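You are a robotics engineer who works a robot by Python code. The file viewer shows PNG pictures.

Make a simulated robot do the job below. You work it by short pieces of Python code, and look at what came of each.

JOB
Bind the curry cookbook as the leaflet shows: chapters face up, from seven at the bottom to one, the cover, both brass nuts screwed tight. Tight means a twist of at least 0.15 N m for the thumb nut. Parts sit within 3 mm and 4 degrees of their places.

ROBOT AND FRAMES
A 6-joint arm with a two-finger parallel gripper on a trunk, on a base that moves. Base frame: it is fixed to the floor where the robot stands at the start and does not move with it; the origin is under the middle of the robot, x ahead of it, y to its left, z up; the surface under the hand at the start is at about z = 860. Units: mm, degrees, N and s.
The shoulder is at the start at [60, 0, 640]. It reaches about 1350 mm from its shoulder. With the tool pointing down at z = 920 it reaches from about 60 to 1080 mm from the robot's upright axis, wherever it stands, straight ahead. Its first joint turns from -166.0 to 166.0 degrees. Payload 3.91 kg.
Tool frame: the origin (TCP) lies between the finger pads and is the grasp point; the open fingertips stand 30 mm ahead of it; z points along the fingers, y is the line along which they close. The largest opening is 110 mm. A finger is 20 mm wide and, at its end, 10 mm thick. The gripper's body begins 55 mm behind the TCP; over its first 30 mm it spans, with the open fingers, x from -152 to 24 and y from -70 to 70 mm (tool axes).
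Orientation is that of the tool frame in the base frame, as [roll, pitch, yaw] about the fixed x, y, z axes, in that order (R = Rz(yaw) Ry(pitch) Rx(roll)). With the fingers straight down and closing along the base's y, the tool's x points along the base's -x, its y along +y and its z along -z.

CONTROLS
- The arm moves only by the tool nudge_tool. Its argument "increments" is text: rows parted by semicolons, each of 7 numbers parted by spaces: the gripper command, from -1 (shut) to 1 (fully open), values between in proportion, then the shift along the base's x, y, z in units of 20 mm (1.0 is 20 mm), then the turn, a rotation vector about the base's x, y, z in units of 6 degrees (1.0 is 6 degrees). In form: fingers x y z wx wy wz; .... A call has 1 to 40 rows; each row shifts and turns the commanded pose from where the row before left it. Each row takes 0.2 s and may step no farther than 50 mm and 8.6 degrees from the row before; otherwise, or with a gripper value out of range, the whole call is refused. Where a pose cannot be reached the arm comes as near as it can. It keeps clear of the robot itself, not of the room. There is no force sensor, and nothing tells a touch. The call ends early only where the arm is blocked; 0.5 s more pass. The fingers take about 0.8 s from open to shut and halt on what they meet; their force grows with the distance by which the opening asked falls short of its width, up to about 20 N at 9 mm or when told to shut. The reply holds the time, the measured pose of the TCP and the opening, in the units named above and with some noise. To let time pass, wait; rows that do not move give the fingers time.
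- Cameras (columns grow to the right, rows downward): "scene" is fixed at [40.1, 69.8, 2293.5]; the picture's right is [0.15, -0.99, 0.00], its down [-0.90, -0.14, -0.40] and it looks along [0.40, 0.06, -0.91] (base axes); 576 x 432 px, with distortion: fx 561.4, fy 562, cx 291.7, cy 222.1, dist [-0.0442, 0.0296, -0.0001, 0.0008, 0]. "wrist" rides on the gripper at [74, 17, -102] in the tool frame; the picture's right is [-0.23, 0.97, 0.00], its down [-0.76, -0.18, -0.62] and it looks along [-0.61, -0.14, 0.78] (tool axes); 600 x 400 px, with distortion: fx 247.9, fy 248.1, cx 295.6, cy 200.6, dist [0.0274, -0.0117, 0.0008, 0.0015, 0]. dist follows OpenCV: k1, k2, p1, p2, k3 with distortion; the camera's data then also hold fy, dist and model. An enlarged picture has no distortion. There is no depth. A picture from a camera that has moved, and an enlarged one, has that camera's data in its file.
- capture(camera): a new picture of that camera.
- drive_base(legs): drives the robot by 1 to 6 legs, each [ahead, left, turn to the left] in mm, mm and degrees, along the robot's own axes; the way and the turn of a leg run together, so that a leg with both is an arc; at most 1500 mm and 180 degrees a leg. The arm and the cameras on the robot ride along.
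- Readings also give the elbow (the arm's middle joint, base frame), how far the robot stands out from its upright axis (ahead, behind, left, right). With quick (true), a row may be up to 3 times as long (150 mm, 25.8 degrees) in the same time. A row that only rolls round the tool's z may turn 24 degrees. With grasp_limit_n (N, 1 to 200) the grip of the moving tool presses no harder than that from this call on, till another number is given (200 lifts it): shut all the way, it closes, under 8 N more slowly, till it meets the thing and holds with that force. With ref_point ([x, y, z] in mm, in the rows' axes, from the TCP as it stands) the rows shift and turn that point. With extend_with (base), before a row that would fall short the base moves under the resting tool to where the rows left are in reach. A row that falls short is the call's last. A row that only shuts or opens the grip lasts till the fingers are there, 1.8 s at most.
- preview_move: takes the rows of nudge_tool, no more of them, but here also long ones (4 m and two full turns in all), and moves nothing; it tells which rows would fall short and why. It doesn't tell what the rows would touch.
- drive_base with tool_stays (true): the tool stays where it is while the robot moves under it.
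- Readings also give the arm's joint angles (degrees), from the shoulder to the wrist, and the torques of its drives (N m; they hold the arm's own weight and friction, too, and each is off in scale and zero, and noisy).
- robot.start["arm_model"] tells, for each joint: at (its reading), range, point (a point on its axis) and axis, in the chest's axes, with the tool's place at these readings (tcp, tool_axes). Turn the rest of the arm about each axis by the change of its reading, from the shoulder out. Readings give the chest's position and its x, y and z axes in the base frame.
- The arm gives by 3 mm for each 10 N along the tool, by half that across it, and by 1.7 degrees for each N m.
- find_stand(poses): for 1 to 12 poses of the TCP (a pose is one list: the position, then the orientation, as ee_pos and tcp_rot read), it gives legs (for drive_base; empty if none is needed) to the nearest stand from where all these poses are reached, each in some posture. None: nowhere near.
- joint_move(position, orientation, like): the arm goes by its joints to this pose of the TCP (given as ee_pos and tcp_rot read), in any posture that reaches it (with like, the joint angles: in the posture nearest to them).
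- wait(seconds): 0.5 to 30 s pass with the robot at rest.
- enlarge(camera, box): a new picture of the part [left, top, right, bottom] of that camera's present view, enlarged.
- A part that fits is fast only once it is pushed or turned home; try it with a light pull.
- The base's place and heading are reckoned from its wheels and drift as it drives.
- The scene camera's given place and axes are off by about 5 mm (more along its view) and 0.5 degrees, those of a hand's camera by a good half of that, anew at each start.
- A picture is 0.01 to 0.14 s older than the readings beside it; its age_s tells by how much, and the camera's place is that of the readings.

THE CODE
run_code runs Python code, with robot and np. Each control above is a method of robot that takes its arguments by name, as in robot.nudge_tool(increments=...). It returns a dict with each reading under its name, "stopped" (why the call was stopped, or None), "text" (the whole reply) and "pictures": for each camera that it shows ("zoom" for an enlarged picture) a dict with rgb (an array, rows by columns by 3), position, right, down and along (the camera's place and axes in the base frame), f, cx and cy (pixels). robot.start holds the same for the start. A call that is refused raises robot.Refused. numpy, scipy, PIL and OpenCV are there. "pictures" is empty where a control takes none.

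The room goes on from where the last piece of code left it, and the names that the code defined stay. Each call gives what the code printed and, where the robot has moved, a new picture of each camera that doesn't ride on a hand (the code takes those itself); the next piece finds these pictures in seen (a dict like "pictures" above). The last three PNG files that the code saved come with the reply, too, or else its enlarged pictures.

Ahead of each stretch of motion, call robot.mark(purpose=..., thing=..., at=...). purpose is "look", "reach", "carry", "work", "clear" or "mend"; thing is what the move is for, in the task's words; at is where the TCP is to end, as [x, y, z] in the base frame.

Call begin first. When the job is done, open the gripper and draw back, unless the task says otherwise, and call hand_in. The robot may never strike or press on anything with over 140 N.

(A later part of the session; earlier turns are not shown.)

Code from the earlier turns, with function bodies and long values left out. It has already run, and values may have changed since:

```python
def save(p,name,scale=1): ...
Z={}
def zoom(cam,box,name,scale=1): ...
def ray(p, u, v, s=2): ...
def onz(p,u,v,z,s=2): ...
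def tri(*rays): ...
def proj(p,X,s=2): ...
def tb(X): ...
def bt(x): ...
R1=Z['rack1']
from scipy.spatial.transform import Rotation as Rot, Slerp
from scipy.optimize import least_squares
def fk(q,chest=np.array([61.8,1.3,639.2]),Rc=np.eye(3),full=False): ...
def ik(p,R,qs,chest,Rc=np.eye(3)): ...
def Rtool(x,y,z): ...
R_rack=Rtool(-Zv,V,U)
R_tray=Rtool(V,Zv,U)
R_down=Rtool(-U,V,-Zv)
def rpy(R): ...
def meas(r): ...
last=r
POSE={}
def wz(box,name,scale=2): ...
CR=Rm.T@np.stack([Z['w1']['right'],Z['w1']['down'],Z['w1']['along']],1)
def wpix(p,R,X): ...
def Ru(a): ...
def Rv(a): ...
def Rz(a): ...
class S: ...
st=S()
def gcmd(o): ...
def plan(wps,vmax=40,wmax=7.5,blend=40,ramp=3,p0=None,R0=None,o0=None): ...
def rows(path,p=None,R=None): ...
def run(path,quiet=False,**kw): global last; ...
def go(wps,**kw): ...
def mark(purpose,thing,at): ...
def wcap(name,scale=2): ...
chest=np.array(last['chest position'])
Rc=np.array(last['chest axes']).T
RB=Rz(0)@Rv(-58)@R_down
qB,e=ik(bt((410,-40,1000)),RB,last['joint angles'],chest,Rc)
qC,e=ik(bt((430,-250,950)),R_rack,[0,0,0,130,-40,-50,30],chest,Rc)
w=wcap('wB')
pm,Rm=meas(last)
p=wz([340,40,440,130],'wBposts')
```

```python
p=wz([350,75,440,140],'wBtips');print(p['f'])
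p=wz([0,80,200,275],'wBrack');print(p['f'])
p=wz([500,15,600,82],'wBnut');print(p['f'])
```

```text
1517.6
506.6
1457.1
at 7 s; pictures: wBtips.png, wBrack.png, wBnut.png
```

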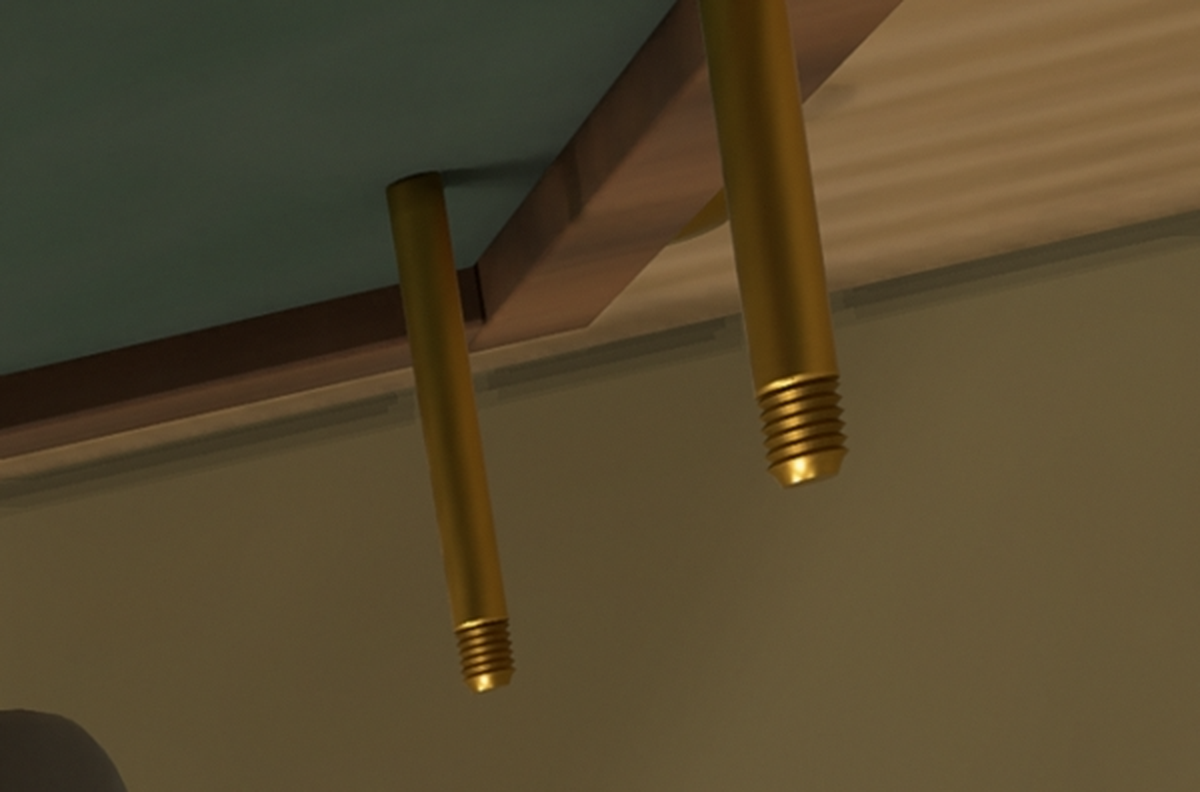

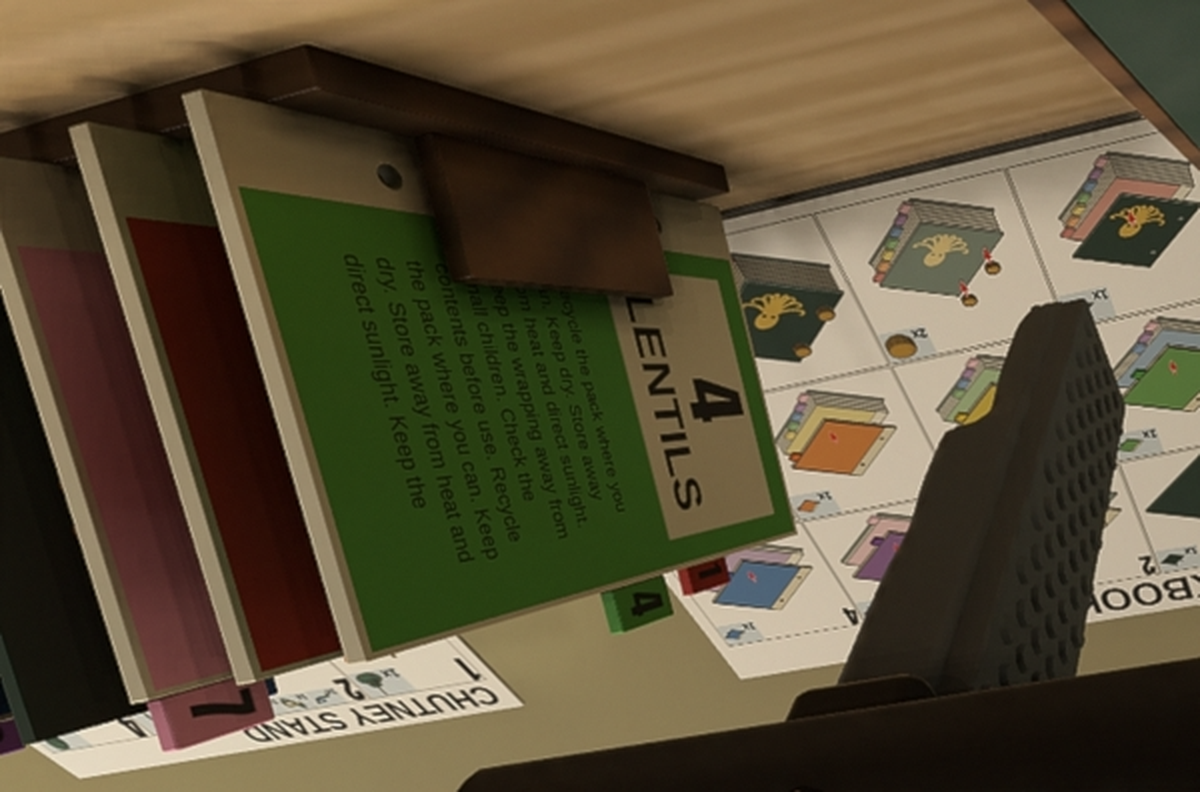

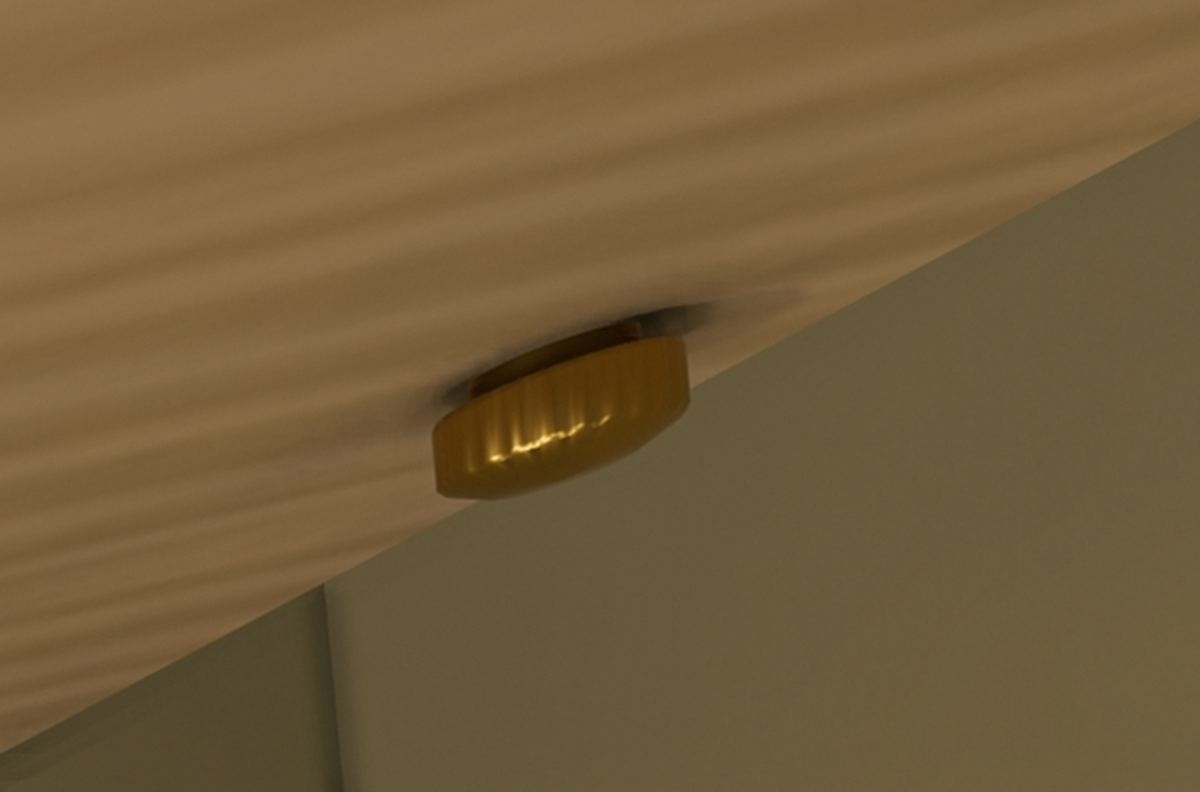

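```python
OBS={
'tray2':dict(fT=(341,269),fB=(360,325),nT=(439,558),nB=(456,607),FL=(213,191),fwo=(519,87),fwi=(532,122),lipF=(694,37),lipN=(923,633),botNR=(924,667),nwo=(740,692),nwi=(727,651),bNR=(885,598),bFR=(691,83),NL=(417,808),botNL=(433,844)),
'posts':dict(fT=(404.5,165),nT=(560,623),fB=(437,254),nB=(588,700),FL=(205,44)),
'rack1':dict(gNB=(543,844),gNT=(589,676),gFT=(348,152),gH=(492,716),rNL=(476,832)),
'wtray':dict(fT=(794,552),nT=(552,341),fB=(804,483),nB=(590,281),FL=(969,543),fwo=(781,688),fwi=(758,668),lipF=(695,749),lipN=(230,410),nwo=(309,305),nwi=(346,336),bNR=(279,428),bFR=(675,724)),
'wtray1':dict(nT=(630,450),fT=(881,671),nB=(630,331),fB=(864,548),FL=(1070,619),NL=(561,119),botNL=(566,38),lipN=(133,464),botNR=(162,383),nwo=(273,361),nwi=(310,392),bNR=(192,486)),
'wAtray':dict(nT=(923,480),fT=(975,721),nB=(891,279),fB=(950,568),FL=(1067,667),fwo=(757,734),fwi=(748,712),lipF=(587,750),lipN=(106,202),botNR=(120,44),nwo=(417,138),nwi=(456,209),bNR=(202,264),bFR=(592,727)),
'wAposts':dict(nT=(528,376),fT=(603,728),nB=(481,85),fB=(566,503)),
'wArack':dict(gNB=(159,65),gNT=(45,549),gFT=(665,662),gFB=(686,349),gH=(319,188),rNL=(273,53),rFL=(692,306),rFLt=(692,327)),
'wBtray':dict(nT=(1107,566),fT=(978,652),nB=(1067,258),fB=(947,444),lipN=(171,311),lipF=(468,602),nwo=(611,246),nwi=(621,294),bNR=(261,346),bFR=(482,589)),
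'wBtips':dict(nT=(810,481),fT=(488,689),fB=(414,181)),
'wBposts':dict(nB=(720,107),fB=(510,437),nT=(795,654)),
'wBrack':dict(gNB=(202,91),gNT=(364,660),gFT=(795,532),gFB=(719,206),gH=(390,176),rNL=(308,44),rFL=(724,166),rFLt=(727,191)),
}
def camR(p):
    M=np.stack([p['right'],p['down'],p['along']],1);u,s,vt=np.linalg.svd(M);return u@vt
def rv(x): return Rot.from_rotvec(np.radians(x)).as_matrix()
def isw(p): return p['position'][2]<2000
def corrected(p,sc,wc,vw=np.zeros(6)):
    R=camR(p);o=np.array(p['position'],float)
    if isw(p): o2=o+R@wc[:3]+vw[:3];R2=rv(vw[3:])@R@rv(wc[3:])
    else: o2=o+sc[:3];R2=R@rv(sc[3:])
    q=dict(p);q['position']=o2;q['right'],q['down'],q['along']=R2.T;return q
def bundle(OBS,extra=None):
    names=sorted({k for o in OBS.values() for k in o})
    views=sorted({tuple(np.round(Z[n]['position'],1)) for n in OBS if isw(Z[n])})
    vi={n:views.index(tuple(np.round(Z[n]['position'],1))) for n in OBS if isw(Z[n])}
    X0=np.array([tri(*[ray(Z[n],*o[k]) for n,o in OBS.items() if k in o])[0] for k in names])
    nv=len(views)
    def unpack(x): return x[:6],x[6:12],x[12:12+6*nv].reshape(nv,6),dict(zip(names,x[12+6*nv:].reshape(-1,3)))
    def f(x,det=False):
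        sc,wc,vw,X=unpack(x);r=[];d={}
        for n,o in OBS.items():
            c=corrected(Z[n],sc,wc,vw[vi[n]] if n in vi else np.zeros(6))
            e=proj(c,np.array([X[k] for k in o]))-np.array(list(o.values()));r.append(e.ravel()/1.2);d[n]=dict(zip(o,np.round(e,1)))
        if det: return d
        r+= [sc/[5,5,7,.5,.5,.5],wc/[3,3,3,.3,.3,.3]]
        for i,v in enumerate(views): r.append(vw[i]/([8,8,1,.2,.2,.6] if abs(v[0]-322.6)<1 else [.5,.5,.5,.1,.1,.1]))
        for grp in (['fT','nT'],['fB','nB','bNR','bFR'],['FL','NL','fwo','fwi','nwo','nwi'],['botNR','botNL','rNL','rFL']):
            z=np.array([X[k][2] for k in grp]);r.append((z-z.mean())/.3)
        r.append((X['fT']-X['fB'])[:2]/.2);r.append((X['nT']-X['nB'])[:2]/.2)
        if extra: r.append(extra(X,sc,wc))
        return np.concatenate(r)
    s=least_squares(f,np.r_[np.zeros(12+6*nv),X0.ravel()],loss='soft_l1',f_scale=2)
    return unpack(s.x),f(s.x,True),s,views
(sc,wc,vw,X),det,s,views=bundle(OBS)
print('scene',sc,'wrist',wc);print(views);print(vw)
cov=np.linalg.inv(s.jac.T@s.jac);print('sd',np.sqrt(np.diag(cov))[:12], np.sqrt(np.diag(cov))[-6:])
for k in X: print(k,tb(X[k]))
for n in det: print(n,{k:tuple(v) for k,v in det[n].items() if np.abs(v).max()>2})
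```

```text
scene [ 4.34  2.79  3.4   0.14 -0.68 -0.21] wrist [-0.2  -0.58  2.91 -0.03 -0.12 -0.42]
[(np.float64(155.9), np.float64(374.4), np.float64(1333.6)), (np.float64(238.2), np.float64(207.8), np.float64(1141.2)), (np.float64(257.7), np.float64(117.0), np.float64(994.7)), (np.float64(322.6), np.float64(461.0), np.float64(1333.0))]
[[-0.02 -0.01 -0.19  0.01  0.06 -0.05]
 [-0.2   0.25 -0.12  0.03  0.02  0.07]
 [ 0.18 -0.28  0.18 -0.05 -0.07 -0.05]
 [-0.59  2.77  0.45 -0.15 -0.04 -0.04]]
sd [3.71 3.52 4.75 0.14 0.13 0.14 2.03 1.67 1.55 0.09 0.13 0.1 ] [3.16 2.56 2.18 1.73 2.58 1.94]
FL [710.13  94.05 910.81]
NL [471.88  92.35 910.78]
bFR [695.04 -77.93 903.96]
bNR [489.64 -79.32 904.23]
botNL [472.36  92.24 860.68]
botNR [473.24 -87.29 860.59]
fB [646.55  59.89 904.1 ]
fT [646.22  59.73 959.49]
fwi [696.37 -19.9  910.71]
fwo [711.22 -20.22 910.92]
gFB [ 713.81 -301.55  871.85]
gFT [ 713.76 -301.9  1020.36]
gH [ 558.52 -302.    886.29]
gNB [ 513.99 -303.05  872.96]
gNT [ 514.1  -302.58 1021.9 ]
lipF [712.24 -85.73 902.75]
lipN [472.83 -87.32 903.62]
nB [536.45  59.24 904.26]
nT [536.27  59.14 959.72]
nwi [487.72 -21.58 911.05]
nwo [472.82 -21.75 910.66]
rFL [ 698.52 -285.54  860.66]
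rFLt [ 700.79 -287.61  870.11]
rNL [ 529.54 -286.29  860.58]
tray2 {'bNR': (np.float64(-0.8), np.float64(-2.1)), 'bFR': (np.float64(-3.5), np.float64(-0.5))}
posts {}
rack1 {}
wtray {'lipF': (np.float64(-3.7), np.float64(0.3))}
wtray1 {}
wAtray {'fB': (np.float64(-0.8), np.float64(-2.6))}
wAposts {'fB': (np.float64(-0.9), np.float64(-2.6))}
wArack {}
wBtray {}
wBtips {'nT': (np.float64(-2.3), np.float64(-0.2))}
wBposts {}
wBrack {}
at 7 s; pictures: none, as the robot has not moved
```

```python
CP0=np.array([73.5,16.8,-102.5])
Rs_=[POSE[n][1].T@camR(Z[n]) for n in ('wtray','w1','wA','wB')]
CR=Rot.from_matrix(Rs_).mean().as_matrix();print([np.degrees(Rot.from_matrix(R@CR.T).as_rotvec()) for R in Rs_])
def toolcam(p,wc):
    q=dict(p);R=CR@rv(wc[3:]);q['position']=CP0+CR@wc[:3];q['right'],q['down'],q['along']=R.T;return q
FO=[('wnuts',109.9,1,dict(a=(481,327),b=(478,520),si=(712,436),so=(803,437))),('wAposts',70.1,1,dict(a=(867,626))),('wBtray',45.3,1,dict(a=(724,675),si=(858,777),so=(912,775))),
('wtray',109.9,-1,dict(a=(476,533),b=(538,647),si=(341,660),so=(283,688))),('wArack',70.1,-1,dict(a=(1091,345),b=(1138,462),si=(970,466),so=(922,490))),('wBrack',45.3,-1,dict(a=(1087,300),b=(1124,403),si=(988,415),so=(944,434)))]
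def fres(wc,F):
    r=[]
    for n,o,sg,d in FO:
        c=toolcam(Z[n],wc)
        for k,px in d.items():
            x=F[k];r.append(proj(c,[x[0],sg*(o/2+x[1]),x[2]])-px)
    return np.concatenate(r)
ks=['a','b','si','so']
for w_ in (wc,np.zeros(6)):
    s2=least_squares(lambda x:fres(w_,dict(zip(ks,x.reshape(4,3)))),np.array([10,0,30,-10,0,30,10,10,10,10,15,5.]))
    print(dict(zip(ks,s2.x.reshape(4,3))),np.abs(s2.fun).max())
import cv2
def undist(p,u,v,s=2):
    K=np.array([[p['f'],0,p['cx']],[0,p['fy'],p['cy']],[0,0,1]])
    x=cv2.undistortPoints(np.array([[[(u+.5)/s-.5,(v+.5)/s-.5]]]),K,np.array(p['dist']))[0,0];return np.r_[x,1]
c=toolcam(Z['wB'],wc);Rcam=np.stack([c['right'],c['down'],c['along']],1)
for px in [(1000,420),(1137,555),(210,540),(115,670),(1150,600),(100,710)]:
    d=Rcam@undist(Z['wB'],*px);o=c['position'];print(px,[o+d*(xx-o[0])/d[0] for xx in (16,20,24)])
```

```text
Traceback (most recent call last):
  File "code18", line 3, in <module>
    Rs_=[POSE[n][1].T@camR(Z[n]) for n in ('wtray','w1','wA','wB')]
         ~~~~^^^
KeyError: 'w1'
at 7 s; pictures: none, as the robot has not moved
```

```python
Rs_=[POSE[n][1].T@camR(Z[n]) for n in ('wtray','wtray1','wA','wB')]
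CR=Rot.from_matrix(Rs_).mean().as_matrix();print([np.degrees(Rot.from_matrix(R@CR.T).as_rotvec()) for R in Rs_])
def toolcam(p,wc):
    q=dict(p);R=CR@rv(wc[3:]);q['position']=CP0+CR@wc[:3];q['right'],q['down'],q['along']=R.T;return q
FO=[('wnuts',109.9,1,dict(a=(481,327),b=(478,520),si=(712,436),so=(803,437))),('wAposts',70.1,1,dict(a=(867,626))),('wBtray',45.3,1,dict(a=(724,675),si=(858,777),so=(912,775))),
('wtray',109.9,-1,dict(a=(476,533),b=(538,647),si=(341,660),so=(283,688))),('wArack',70.1,-1,dict(a=(1091,345),b=(1138,462),si=(970,466),so=(922,490))),('wBrack',45.3,-1,dict(a=(1087,300),b=(1124,403),si=(988,415),so=(944,434)))]
def fres(wc,F):
    r=[]
    for n,o,sg,d in FO:
        c=toolcam(Z[n],wc)
        for k,px in d.items():
            x=F[k];r.append(proj(c,[x[0],sg*(o/2+x[1]),x[2]])-px)
    return np.concatenate(r)
ks=['a','b','si','so']
for w_ in (wc,np.zeros(6)):
    s2=least_squares(lambda x:fres(w_,dict(zip(ks,x.reshape(4,3)))),np.array([10,0,30,-10,0,30,10,10,10,10,15,5.]))
    print(dict(zip(ks,s2.x.reshape(4,3))),np.round(s2.fun))
import cv2
def undist(p,u,v,s=2):
    K=np.array([[p['f'],0,p['cx']],[0,p['fy'],p['cy']],[0,0,1]])
    x=cv2.undistortPoints(np.array([[[(u+.5)/s-.5,(v+.5)/s-.5]]]),K,np.array(p['dist']))[0,0];return np.r_[x,1]
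c=toolcam(Z['wB'],wc);Rcam=np.stack([c['right'],c['down'],c['along']],1)
for px in [(1000,420),(1137,555),(210,540),(115,670),(1150,600),(100,710)]:
    d=Rcam@undist(Z['wB'],*px);o=c['position'];print(px,[o+d*(xx-o[0])/d[0] for xx in (16,20,24)])
```

```text
[array([-0.06,  0.01, -0.05]), array([ 0.04, -0.1 ,  0.01]), array([ 0.07, -0.07, -0.01]), array([-0.05,  0.16,  0.06])]
{'a': array([10.3 ,  0.79, 30.94]), 'b': array([-9.33,  1.12, 31.61]), 'si': array([ 9.11, 10.73,  6.85]), 'so': array([10.59, 14.76,  1.78])} [-1.  4.  0.  1.  1.  4.  1.  4.  0.  1.  0.  1.  0. -5.  1.  1. -0. -3. -0.  1. -2.  2. -2. -3. -2. -4. -0. -5.  4. -1.  2. -3. -2. -2.  0.  4.  0.
 -3.  0. -3.]
{'a': array([ 8.99,  2.56, 33.44]), 'b': array([-12.64,   3.73,  36.29]), 'si': array([ 8.3 , 12.48,  7.59]), 'so': array([ 9.89, 16.6 ,  2.27])} [-11.   3.  -7.  -2. -10.   1. -10.   1.  -1.  -0.   4.  -0.   3.  -7.   3.  -2.   0.   1.   2.   3.  -3.   7.  -2.   3.  -7.   0.  -4.  -3.  -1.
   4.  -4.   2. -10.   2.  -8.   7.  -7.   1.  -8.   1.]
(1000, 420) [array([ 16.  ,  60.46, -47.04]), array([ 20.  ,  57.32, -50.8 ]), array([ 24.  ,  54.18, -54.56])]
(1137, 555) [array([ 16.  ,  60.91, -68.49]), array([ 20.  ,  57.73, -70.73]), array([ 24.  ,  54.56, -72.96])]
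(210, 540) [array([ 16.  , -64.87, -47.28]), array([ 20.  , -59.1 , -51.02]), array([ 24.  , -53.32, -54.76])]
(115, 670) [array([ 16.  , -65.11, -68.75]), array([ 20.  , -59.32, -70.97]), array([ 24.  , -53.53, -73.18])]
(1150, 600) [array([ 16.  ,  58.54, -73.2 ]), array([ 20.  ,  55.54, -75.1 ]), array([ 24.  ,  52.53, -77.  ])]
(100, 710) [array([ 16.  , -62.81, -73.99]), array([ 20.  , -57.18, -75.83]), array([ 24.  , -51.55, -77.67])]
at 7 s; pictures: none, as the robot has not moved
```

```python
def extra(X,sc,wc):
    r=[]
    for n,o,sg,d in FO:
        c=toolcam(Z[n],wc)
        for k,x in (('a',(10,0,30)),('b',(-10,0,30))):
            if k in d: r.append((proj(c,[x[0],sg*(o/2+0.3),x[2]])-d[k])/8)
    return np.concatenate(r)
(sc,wc,vw,X),det,s,views=bundle(OBS,extra)
print('scene',sc,'wrist',wc);print(vw);print(extra(X,sc,wc)*8)
for k in X: print(k,tb(X[k]))
def C(p): return corrected(p,sc,wc)
SH={'green':('rack1',(598,673),(358,148),(549,843)),'red':('rack1',(704,637),None,(646,807)),'pink':('rack1',(811,597),(558,82),(741,771)),'cover':('rack1',(923,563),(657,33),(841,745)),
'blue':('rack2',(543,646),(281,134),(455,824)),'orange':('rack2',(645,608),(379,102),(549,790)),'purple':('rack2',(746,571),(476,69),(643,757)),'yellow':('rack2',(848,535),(574,36),(735,724))}
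for k,(n,a,b,c) in SH.items():
    zt=1021.5+(5 if k=='cover' else 0)
    print(k,tb(onz(C(Z[n]),*a,zt)),tb(onz(C(Z[n]),*b,zt)) if b else None,tb(onz(C(Z[n]),*c,872)))
print('thickness',tb(onz(C(R1),589,676,1021.5))-tb(onz(C(R1),607,670,1021.5)),'cover',tb(onz(C(R1),916,565,1026))-tb(onz(C(R1),931,560,1026)))
print('edge',tb(onz(C(Z['tray2']),640,868,860.6)),tb(onz(C(Z['tray2']),1150,671,860.6)))
print('leaflet corner',tb(onz(C(Z['tray']),627,17,860.6)))
```

```text
scene [ 5.4   3.44  1.48  0.15 -0.66 -0.19] wrist [-0.11  0.13  3.71 -0.04 -0.14 -0.42]
[[-0.03  0.01 -0.14  0.01  0.05 -0.05]
 [-0.25  0.13 -0.13  0.02  0.02  0.07]
 [ 0.24 -0.18  0.14 -0.06 -0.07 -0.04]
 [-0.95  2.57  0.52 -0.15 -0.05 -0.04]]
[-0.05  0.91 -0.74  7.09 -1.78 -1.31 -2.13 -0.73 -0.44 -4.44  2.21  4.83 -1.03 -5.39  3.56 -1.61 -0.05 -3.91  4.71  7.07]
FL [710.13  93.57 911.71]
NL [472.38  91.96 911.68]
bFR [695.02 -78.05 904.89]
bNR [490.06 -79.37 905.15]
botNL [472.87  91.83 861.69]
botNR [473.69 -87.32 861.59]
fB [646.66  59.51 905.03]
fT [646.33  59.36 960.31]
fwi [696.38 -20.14 911.61]
fwo [711.19 -20.46 911.82]
gFB [ 713.66 -301.22  872.85]
gFT [ 713.64 -301.58 1021.06]
gH [ 558.71 -301.63  887.25]
gNB [ 514.27 -302.67  873.94]
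gNT [ 514.38 -302.18 1022.6 ]
lipF [712.19 -85.84 903.68]
lipN [473.29 -87.35 904.52]
nB [536.8   58.9  905.19]
nT [536.62  58.81 960.54]
nwi [488.16 -21.73 911.95]
nwo [473.3  -21.91 911.56]
rFL [ 698.43 -285.25  861.67]
rFLt [ 700.67 -287.31  871.12]
rNL [ 529.8  -285.95  861.59]
green [ 514.79 -305.22 1021.5 ] [ 713.7  -305.11 1021.5 ] [ 514.28 -305.44  872.  ]
red [ 514.55 -340.97 1021.5 ] None [ 514.9  -341.71  872.  ]
pink [ 515.43 -377.81 1021.5 ] [ 713.86 -376.26 1021.5 ] [ 515.77 -377.57  872.  ]
cover [ 512.19 -413.74 1026.5 ] [ 717.15 -412.54 1026.5 ] [ 512.65 -413.74  872.  ]
blue [ 514.64 -449.23 1021.5 ] [ 714.7  -448.34 1021.5 ] [ 515.28 -449.14  872.  ]
orange [ 515.46 -485.14 1021.5 ] [ 714.66 -484.01 1021.5 ] [ 515.59 -485.11  872.  ]
purple [ 516.07 -520.85 1021.5 ] [ 715.09 -519.76 1021.5 ] [ 515.56 -521.14  872.  ]
yellow [ 516.27 -556.95 1021.5 ] [ 715.41 -556.06 1021.5 ] [ 515.78 -556.73  872.  ]
thickness [0.08 6.04 0.  ] cover [0.07 5.12 0.  ]
edge [441.05  28.11 860.6 ] [ 445.62 -161.05  860.6 ]
leaflet corner [762.2  -74.87 860.6 ]
at 7 s; pictures: none, as the robot has not moved
```

```python
pC=bt((455,-250,987))
qC,e=ik(pC,R_rack,[0,0,0,130,-40,-50,30],chest,Rc);print(qC)
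print(max(tb(fk(qB+(qC-qB)*s,chest,Rc)[0])[0] for s in np.linspace(0,1,11)), rpy(R_rack))
mark('reach','chapter seven',(511,-377.5,987))
r=robot.joint_move(position=[float(x) for x in pC],orientation=[float(x) for x in rpy(R_rack)],like=[float(x) for x in qC]);last=r
print(r['text'])
st.p,st.R=pC,R_rack
pm,Rm=meas(r);print(tb(pm-pC),np.degrees(Rot.from_matrix(Rm@R_rack.T).as_rotvec()))
if not r['stopped'] and np.linalg.norm(pm-pC)<6:
    go([((465,-377.5,987),R_rack,26)])
    w=wcap('wP');pm,Rm=meas(last);print(Rm.T@(w['position']-pm))
    wz([170,0,430,250],'wPz')
    zoom('scene',[340,200,436,300],'sP',2)
```

```text
[  1.34  -9.09   0.   130.42 -48.39 -42.45  39.66]
463.2234665433075 [-29.3  90.    0. ]
clock: 10.4
ee_pos: [519.9, 4.2, 986.8]
tcp_rot: [-115.6, 89.9, -86.2]
opening: 45.3
joint angles: [1.4, -9.4, 0.0, 130.5, -48.5, -42.5, 39.8]
joint torques: [-0.19, -20.74, 1.97, -25.17, 0.65, -0.64, -0.26]
elbow: [-153.4, -88.8, 1232.0]
robot x, y, heading: [-162.0, -92.6, 0.3]
stands out: [725.0, 305.0, 305.0, 305.0]
chest position: [-101.6, -86.8, 639.0]
chest axes: [[1.0, 0.0059, -0.0021], [-0.0059, 1.0, 0.0], [0.0021, 0.0001, 1.0]]
[ 0.44 -0.77 -0.2 ] [-0.1  -0.01  0.1 ]
t 12.1 n 7 cmd [ 465.  -377.5  987. ] err [0.62 0.39 1.1 ] rot err [0. 0. 0.] open 26.2 q [12.9, -1.3, 0.0, 122.5, -59.9, -50.6, 47.6] stopped None
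[  74.2    15.91 -100.69]
at 12 s; pictures: scene, wP.png, wPz.png, sP.png
```

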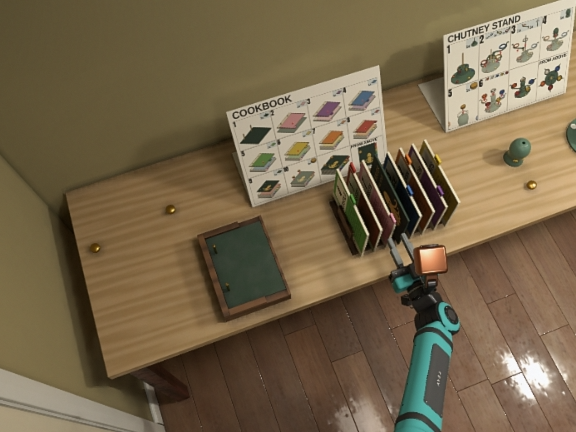

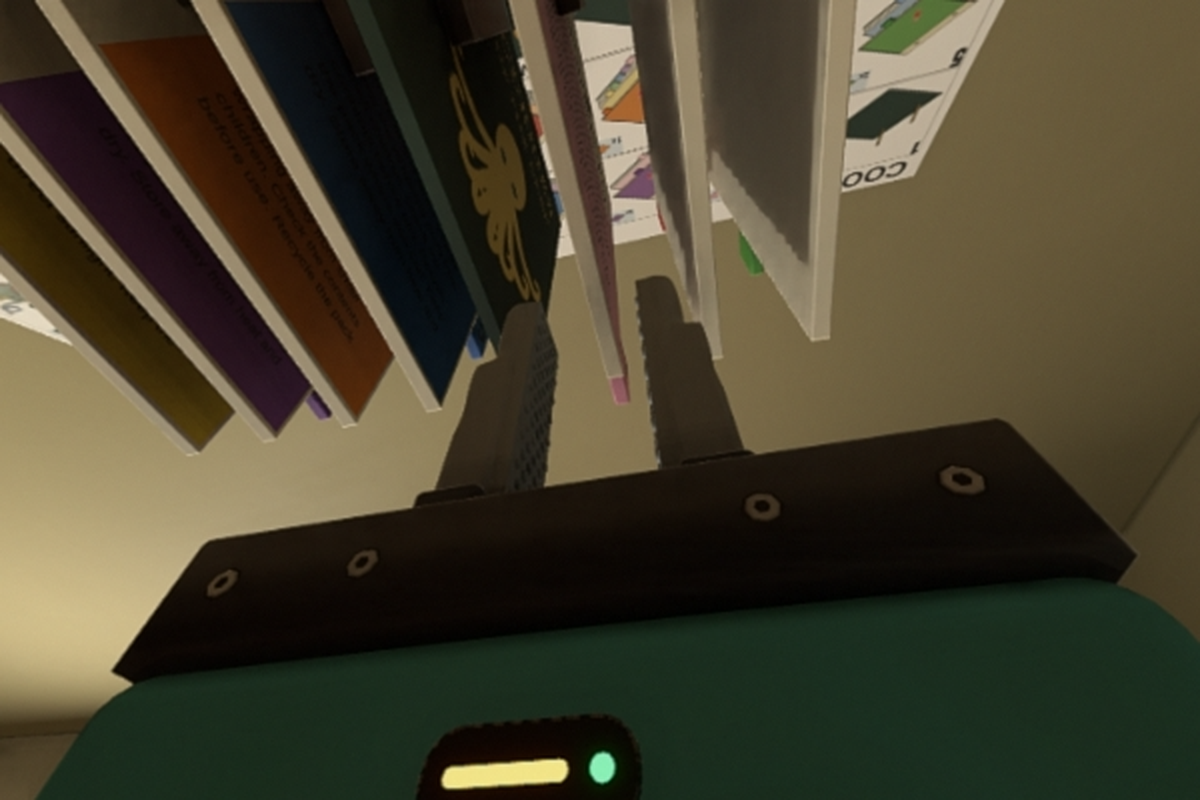

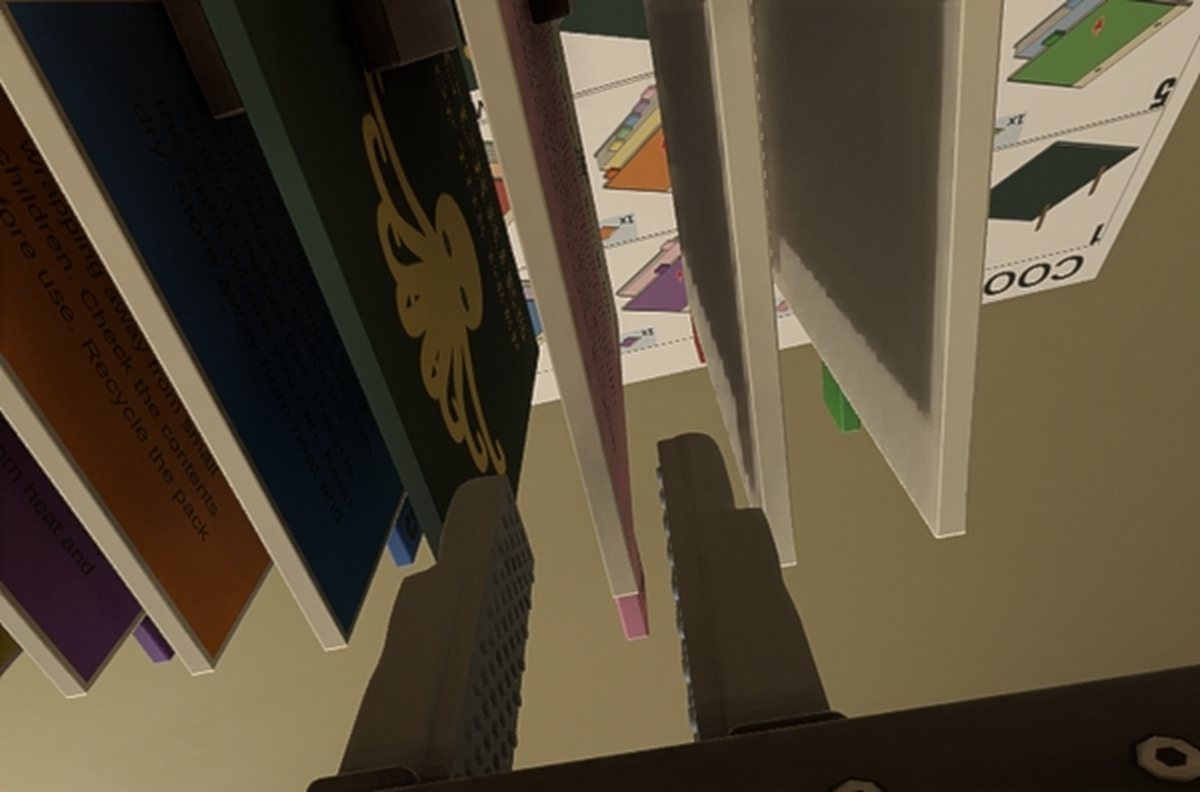

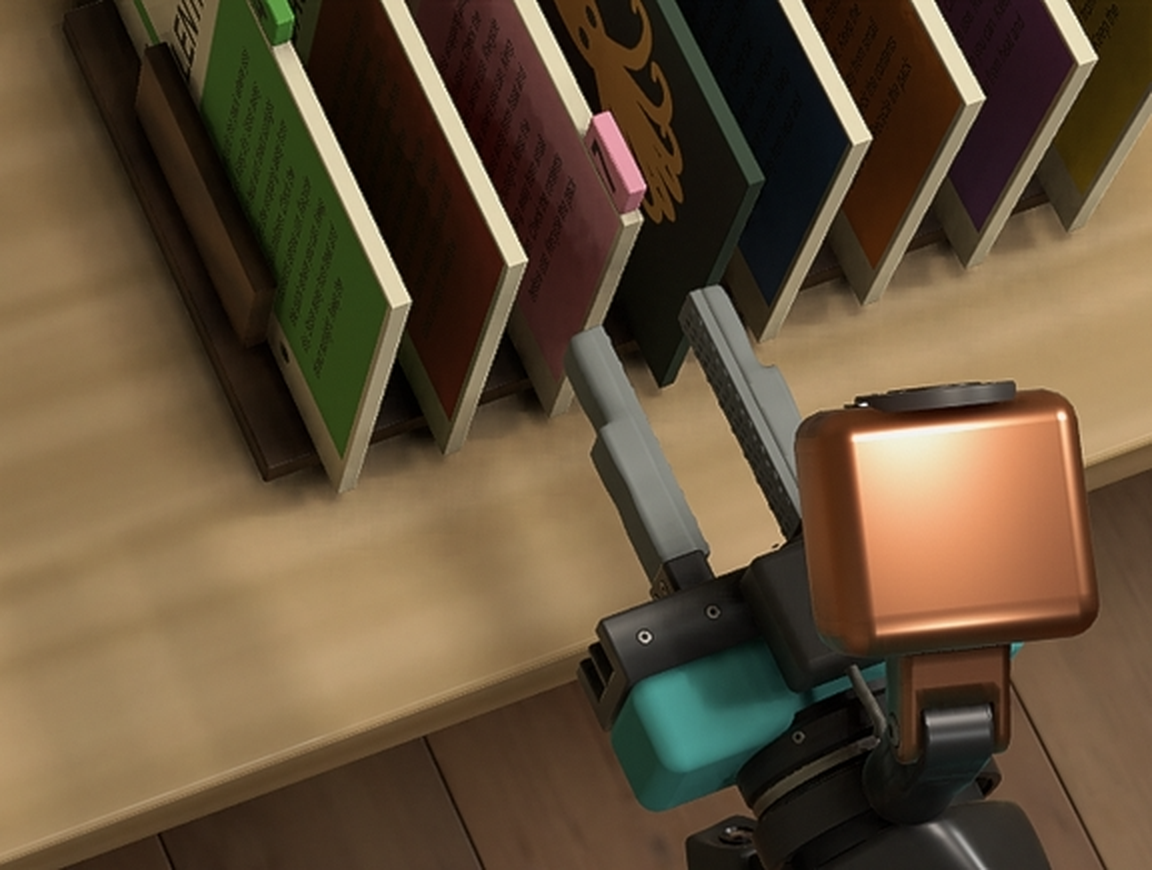

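```python
cw=C(Z['wPz']);cs=C(Z['sP'])
for k,a,b in [('green',(950,535),(399,305)),('pink',(626,595),(631,222)),('blue',(335,648),(858,144)),('orange',(203,672),(973,101)),('purple',(77,695),(1084,61))]:
    x,e=tri(ray(cw,*a),ray(cs,*b));print(k,tb(x),e)
print('fingertips in scene', tb(onz(cs,603,325,997)),tb(onz(cs,690,294,997)), 'expected v',-377.5+13,-377.5-13)
print('tool from camera',tb(Z['wP']['position']-st.R@CP0))
OBS['wPz']=dict(gNTc=(950,535),pNTc=(626,595),bNTc=(335,648),oNTc=(203,672),uNTc=(77,695),gNT=(965,533))
OBS['sP']=dict(gNTc=(399,305),pNTc=(631,222),bNTc=(858,144),oNTc=(973,101),uNTc=(1084,61),gNT=(389,308),rNL=(265,482),gNB=(339,493))
```

```text
green [ 514.93 -305.71 1021.15] [0.47 0.47]
pink [ 515.3  -377.23 1021.65] [0.23 0.23]
blue [ 515.   -448.45 1021.26] [0.47 0.47]
orange [ 515.79 -484.64 1021.97] [0.14 0.14]
purple [ 516.06 -520.21 1022.08] [0.29 0.29]
fingertips in scene [ 497.13 -364.24  997.  ] [ 497.29 -391.66  997.  ] expected v -364.5 -390.5
tool from camera [ 467.42 -377.99  987.4 ]
at 12 s; pictures: none, as the robot has not moved
```

```python
def grip(o,n=1,**kw):
    return run([(st.p,st.R,o)]*n,**kw)
path=plan([((510,-376.9,987),R_rack,22)],vmax=25)
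path+=[(path[-1][0],R_rack,22),(path[-1][0],R_rack,0)]
run(path)
wz([170,0,430,250],'wG0')
if 2<last['opening']<8:
    mark('carry','chapter seven',(487,-40,975))
    go([((510,-376.9,1000),R_rack,0,12),((510,-376.9,1160),R_rack,0)])
    wz([170,0,430,250],'wG1')
    zoom('scene',[340,140,460,280],'sG1',2)
```

```text
t 14.2 n 7 cmd [ 510.  -376.9  987. ] err [-0.91  0.63  0.9 ] rot err [0.14 0.27 0.2 ] open 5.8 q [9.9, 1.7, 0.0, 119.0, -57.8, -48.0, 46.6] stopped None
t 16.3 n 8 cmd [ 510.  -376.9 1160. ] err [-1.46  0.47  0.2 ] rot err [-0.1  -0.02  0.1 ] open 5.9 q [9.9, -3.3, 0.0, 105.6, -75.0, -40.7, 70.4] stopped None
at 16 s; pictures: scene, wG0.png, wG1.png, sG1.png
```

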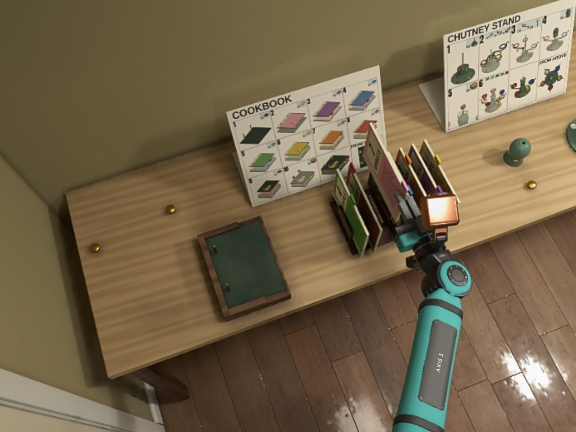

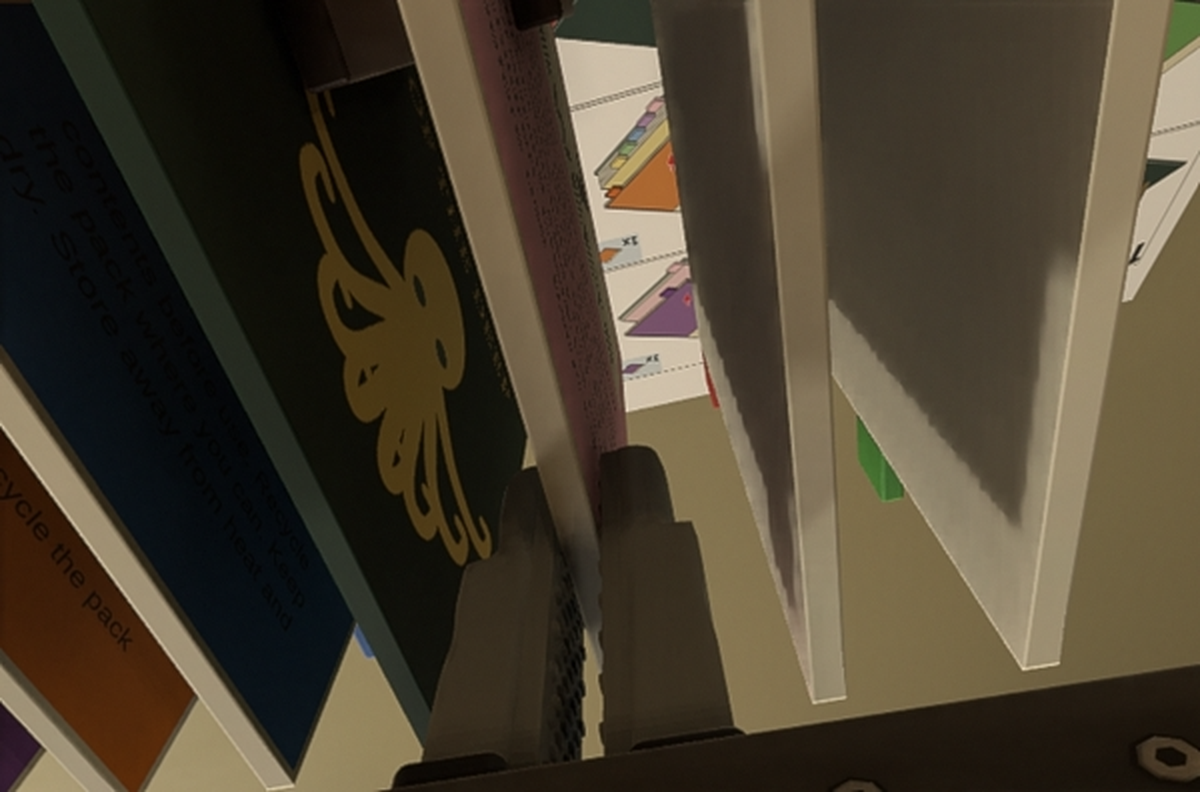

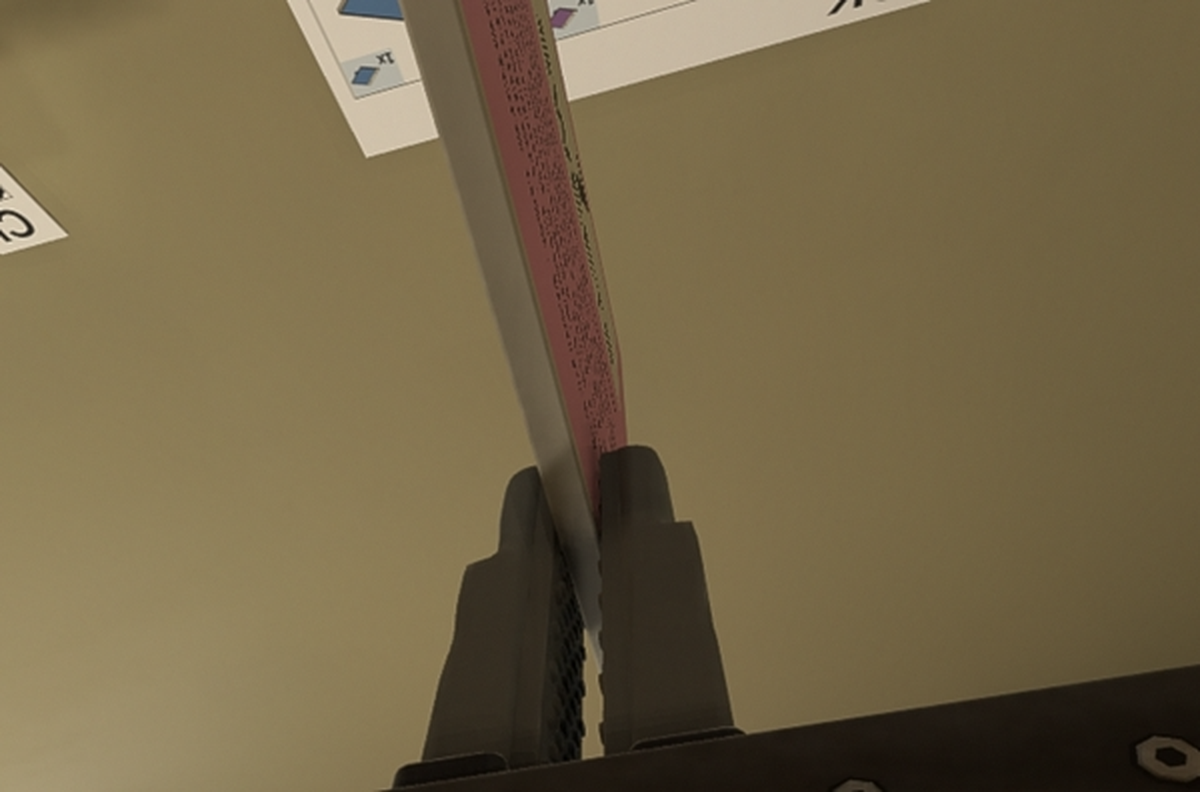

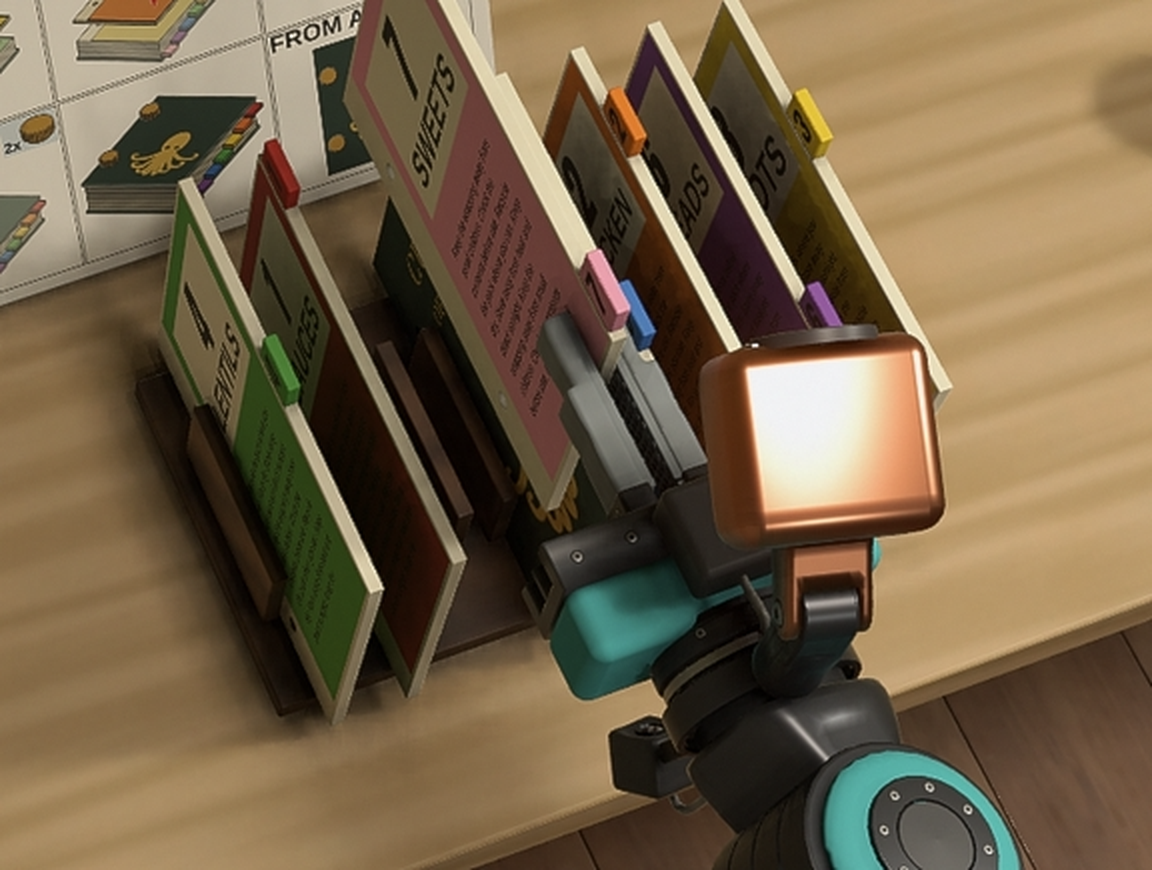

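```python
VS={'green':-305.4,'red':-341.3,'pink':-377.2,'cover':-413.2,'blue':-448.6,'orange':-484.7,'purple':-520.3,'yellow':-556.3}
left=set(VS)-{'pink'}
gx,gz=np.meshgrid(np.linspace(-49,114,12),np.linspace(3,206,6))
SP=np.stack([gx.ravel(),0*gx.ravel(),gz.ravel()],1)
def clearance(path):
    best=1e9
    full=[(st.p,st.R,0)]+path
    for (p0,R0,_),(p1,R1_,_) in zip(full[:-1],full[1:]):
        for f in (0,.25,.5,.75):
            Q=tb((1-f)*(p0+SP@R0.T)+f*(p1+SP@R1_.T))
            for k in left:
                d=np.maximum(0,np.maximum(np.array([512,VS[k]-3,860])-Q,Q-np.array([718,VS[k]+3,1035])))
                best=min(best,np.linalg.norm(d,axis=1).min())
    return best
wps=[((502,-250,1150),Ru(50)@R_rack,0,None,60),((487,-55,1030),R_tray,0,None,40),((486.5,-41,973),R_tray,0,25)]
path=plan(wps);print(len(path),clearance(path))
print(robot.preview_move(increments='; '.join(rows(path)))['text'])
if clearance(path)>9:
    run(path)
    w=wcap('wH');
    wz([170,0,430,250],'wHz')
    zoom('scene',[185,200,305,320],'sH',2)
    print('tool from camera',tb(w['position']-st.R@CP0))
```

```text
18 10.627552438325438
every row is in reach
t 20.3 n 18 cmd [486.5 -41.  973. ] err [-2.31  0.23 -0.3 ] rot err [-0.1  0.1  0.1] open 5.9 q [-27.0, -11.6, 0.0, 134.2, -3.8, -32.6, 93.1] stopped None
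tool from camera [486.39 -41.47 974.6 ]
at 20 s; pictures: scene, wH.png, wHz.png, sH.png
```

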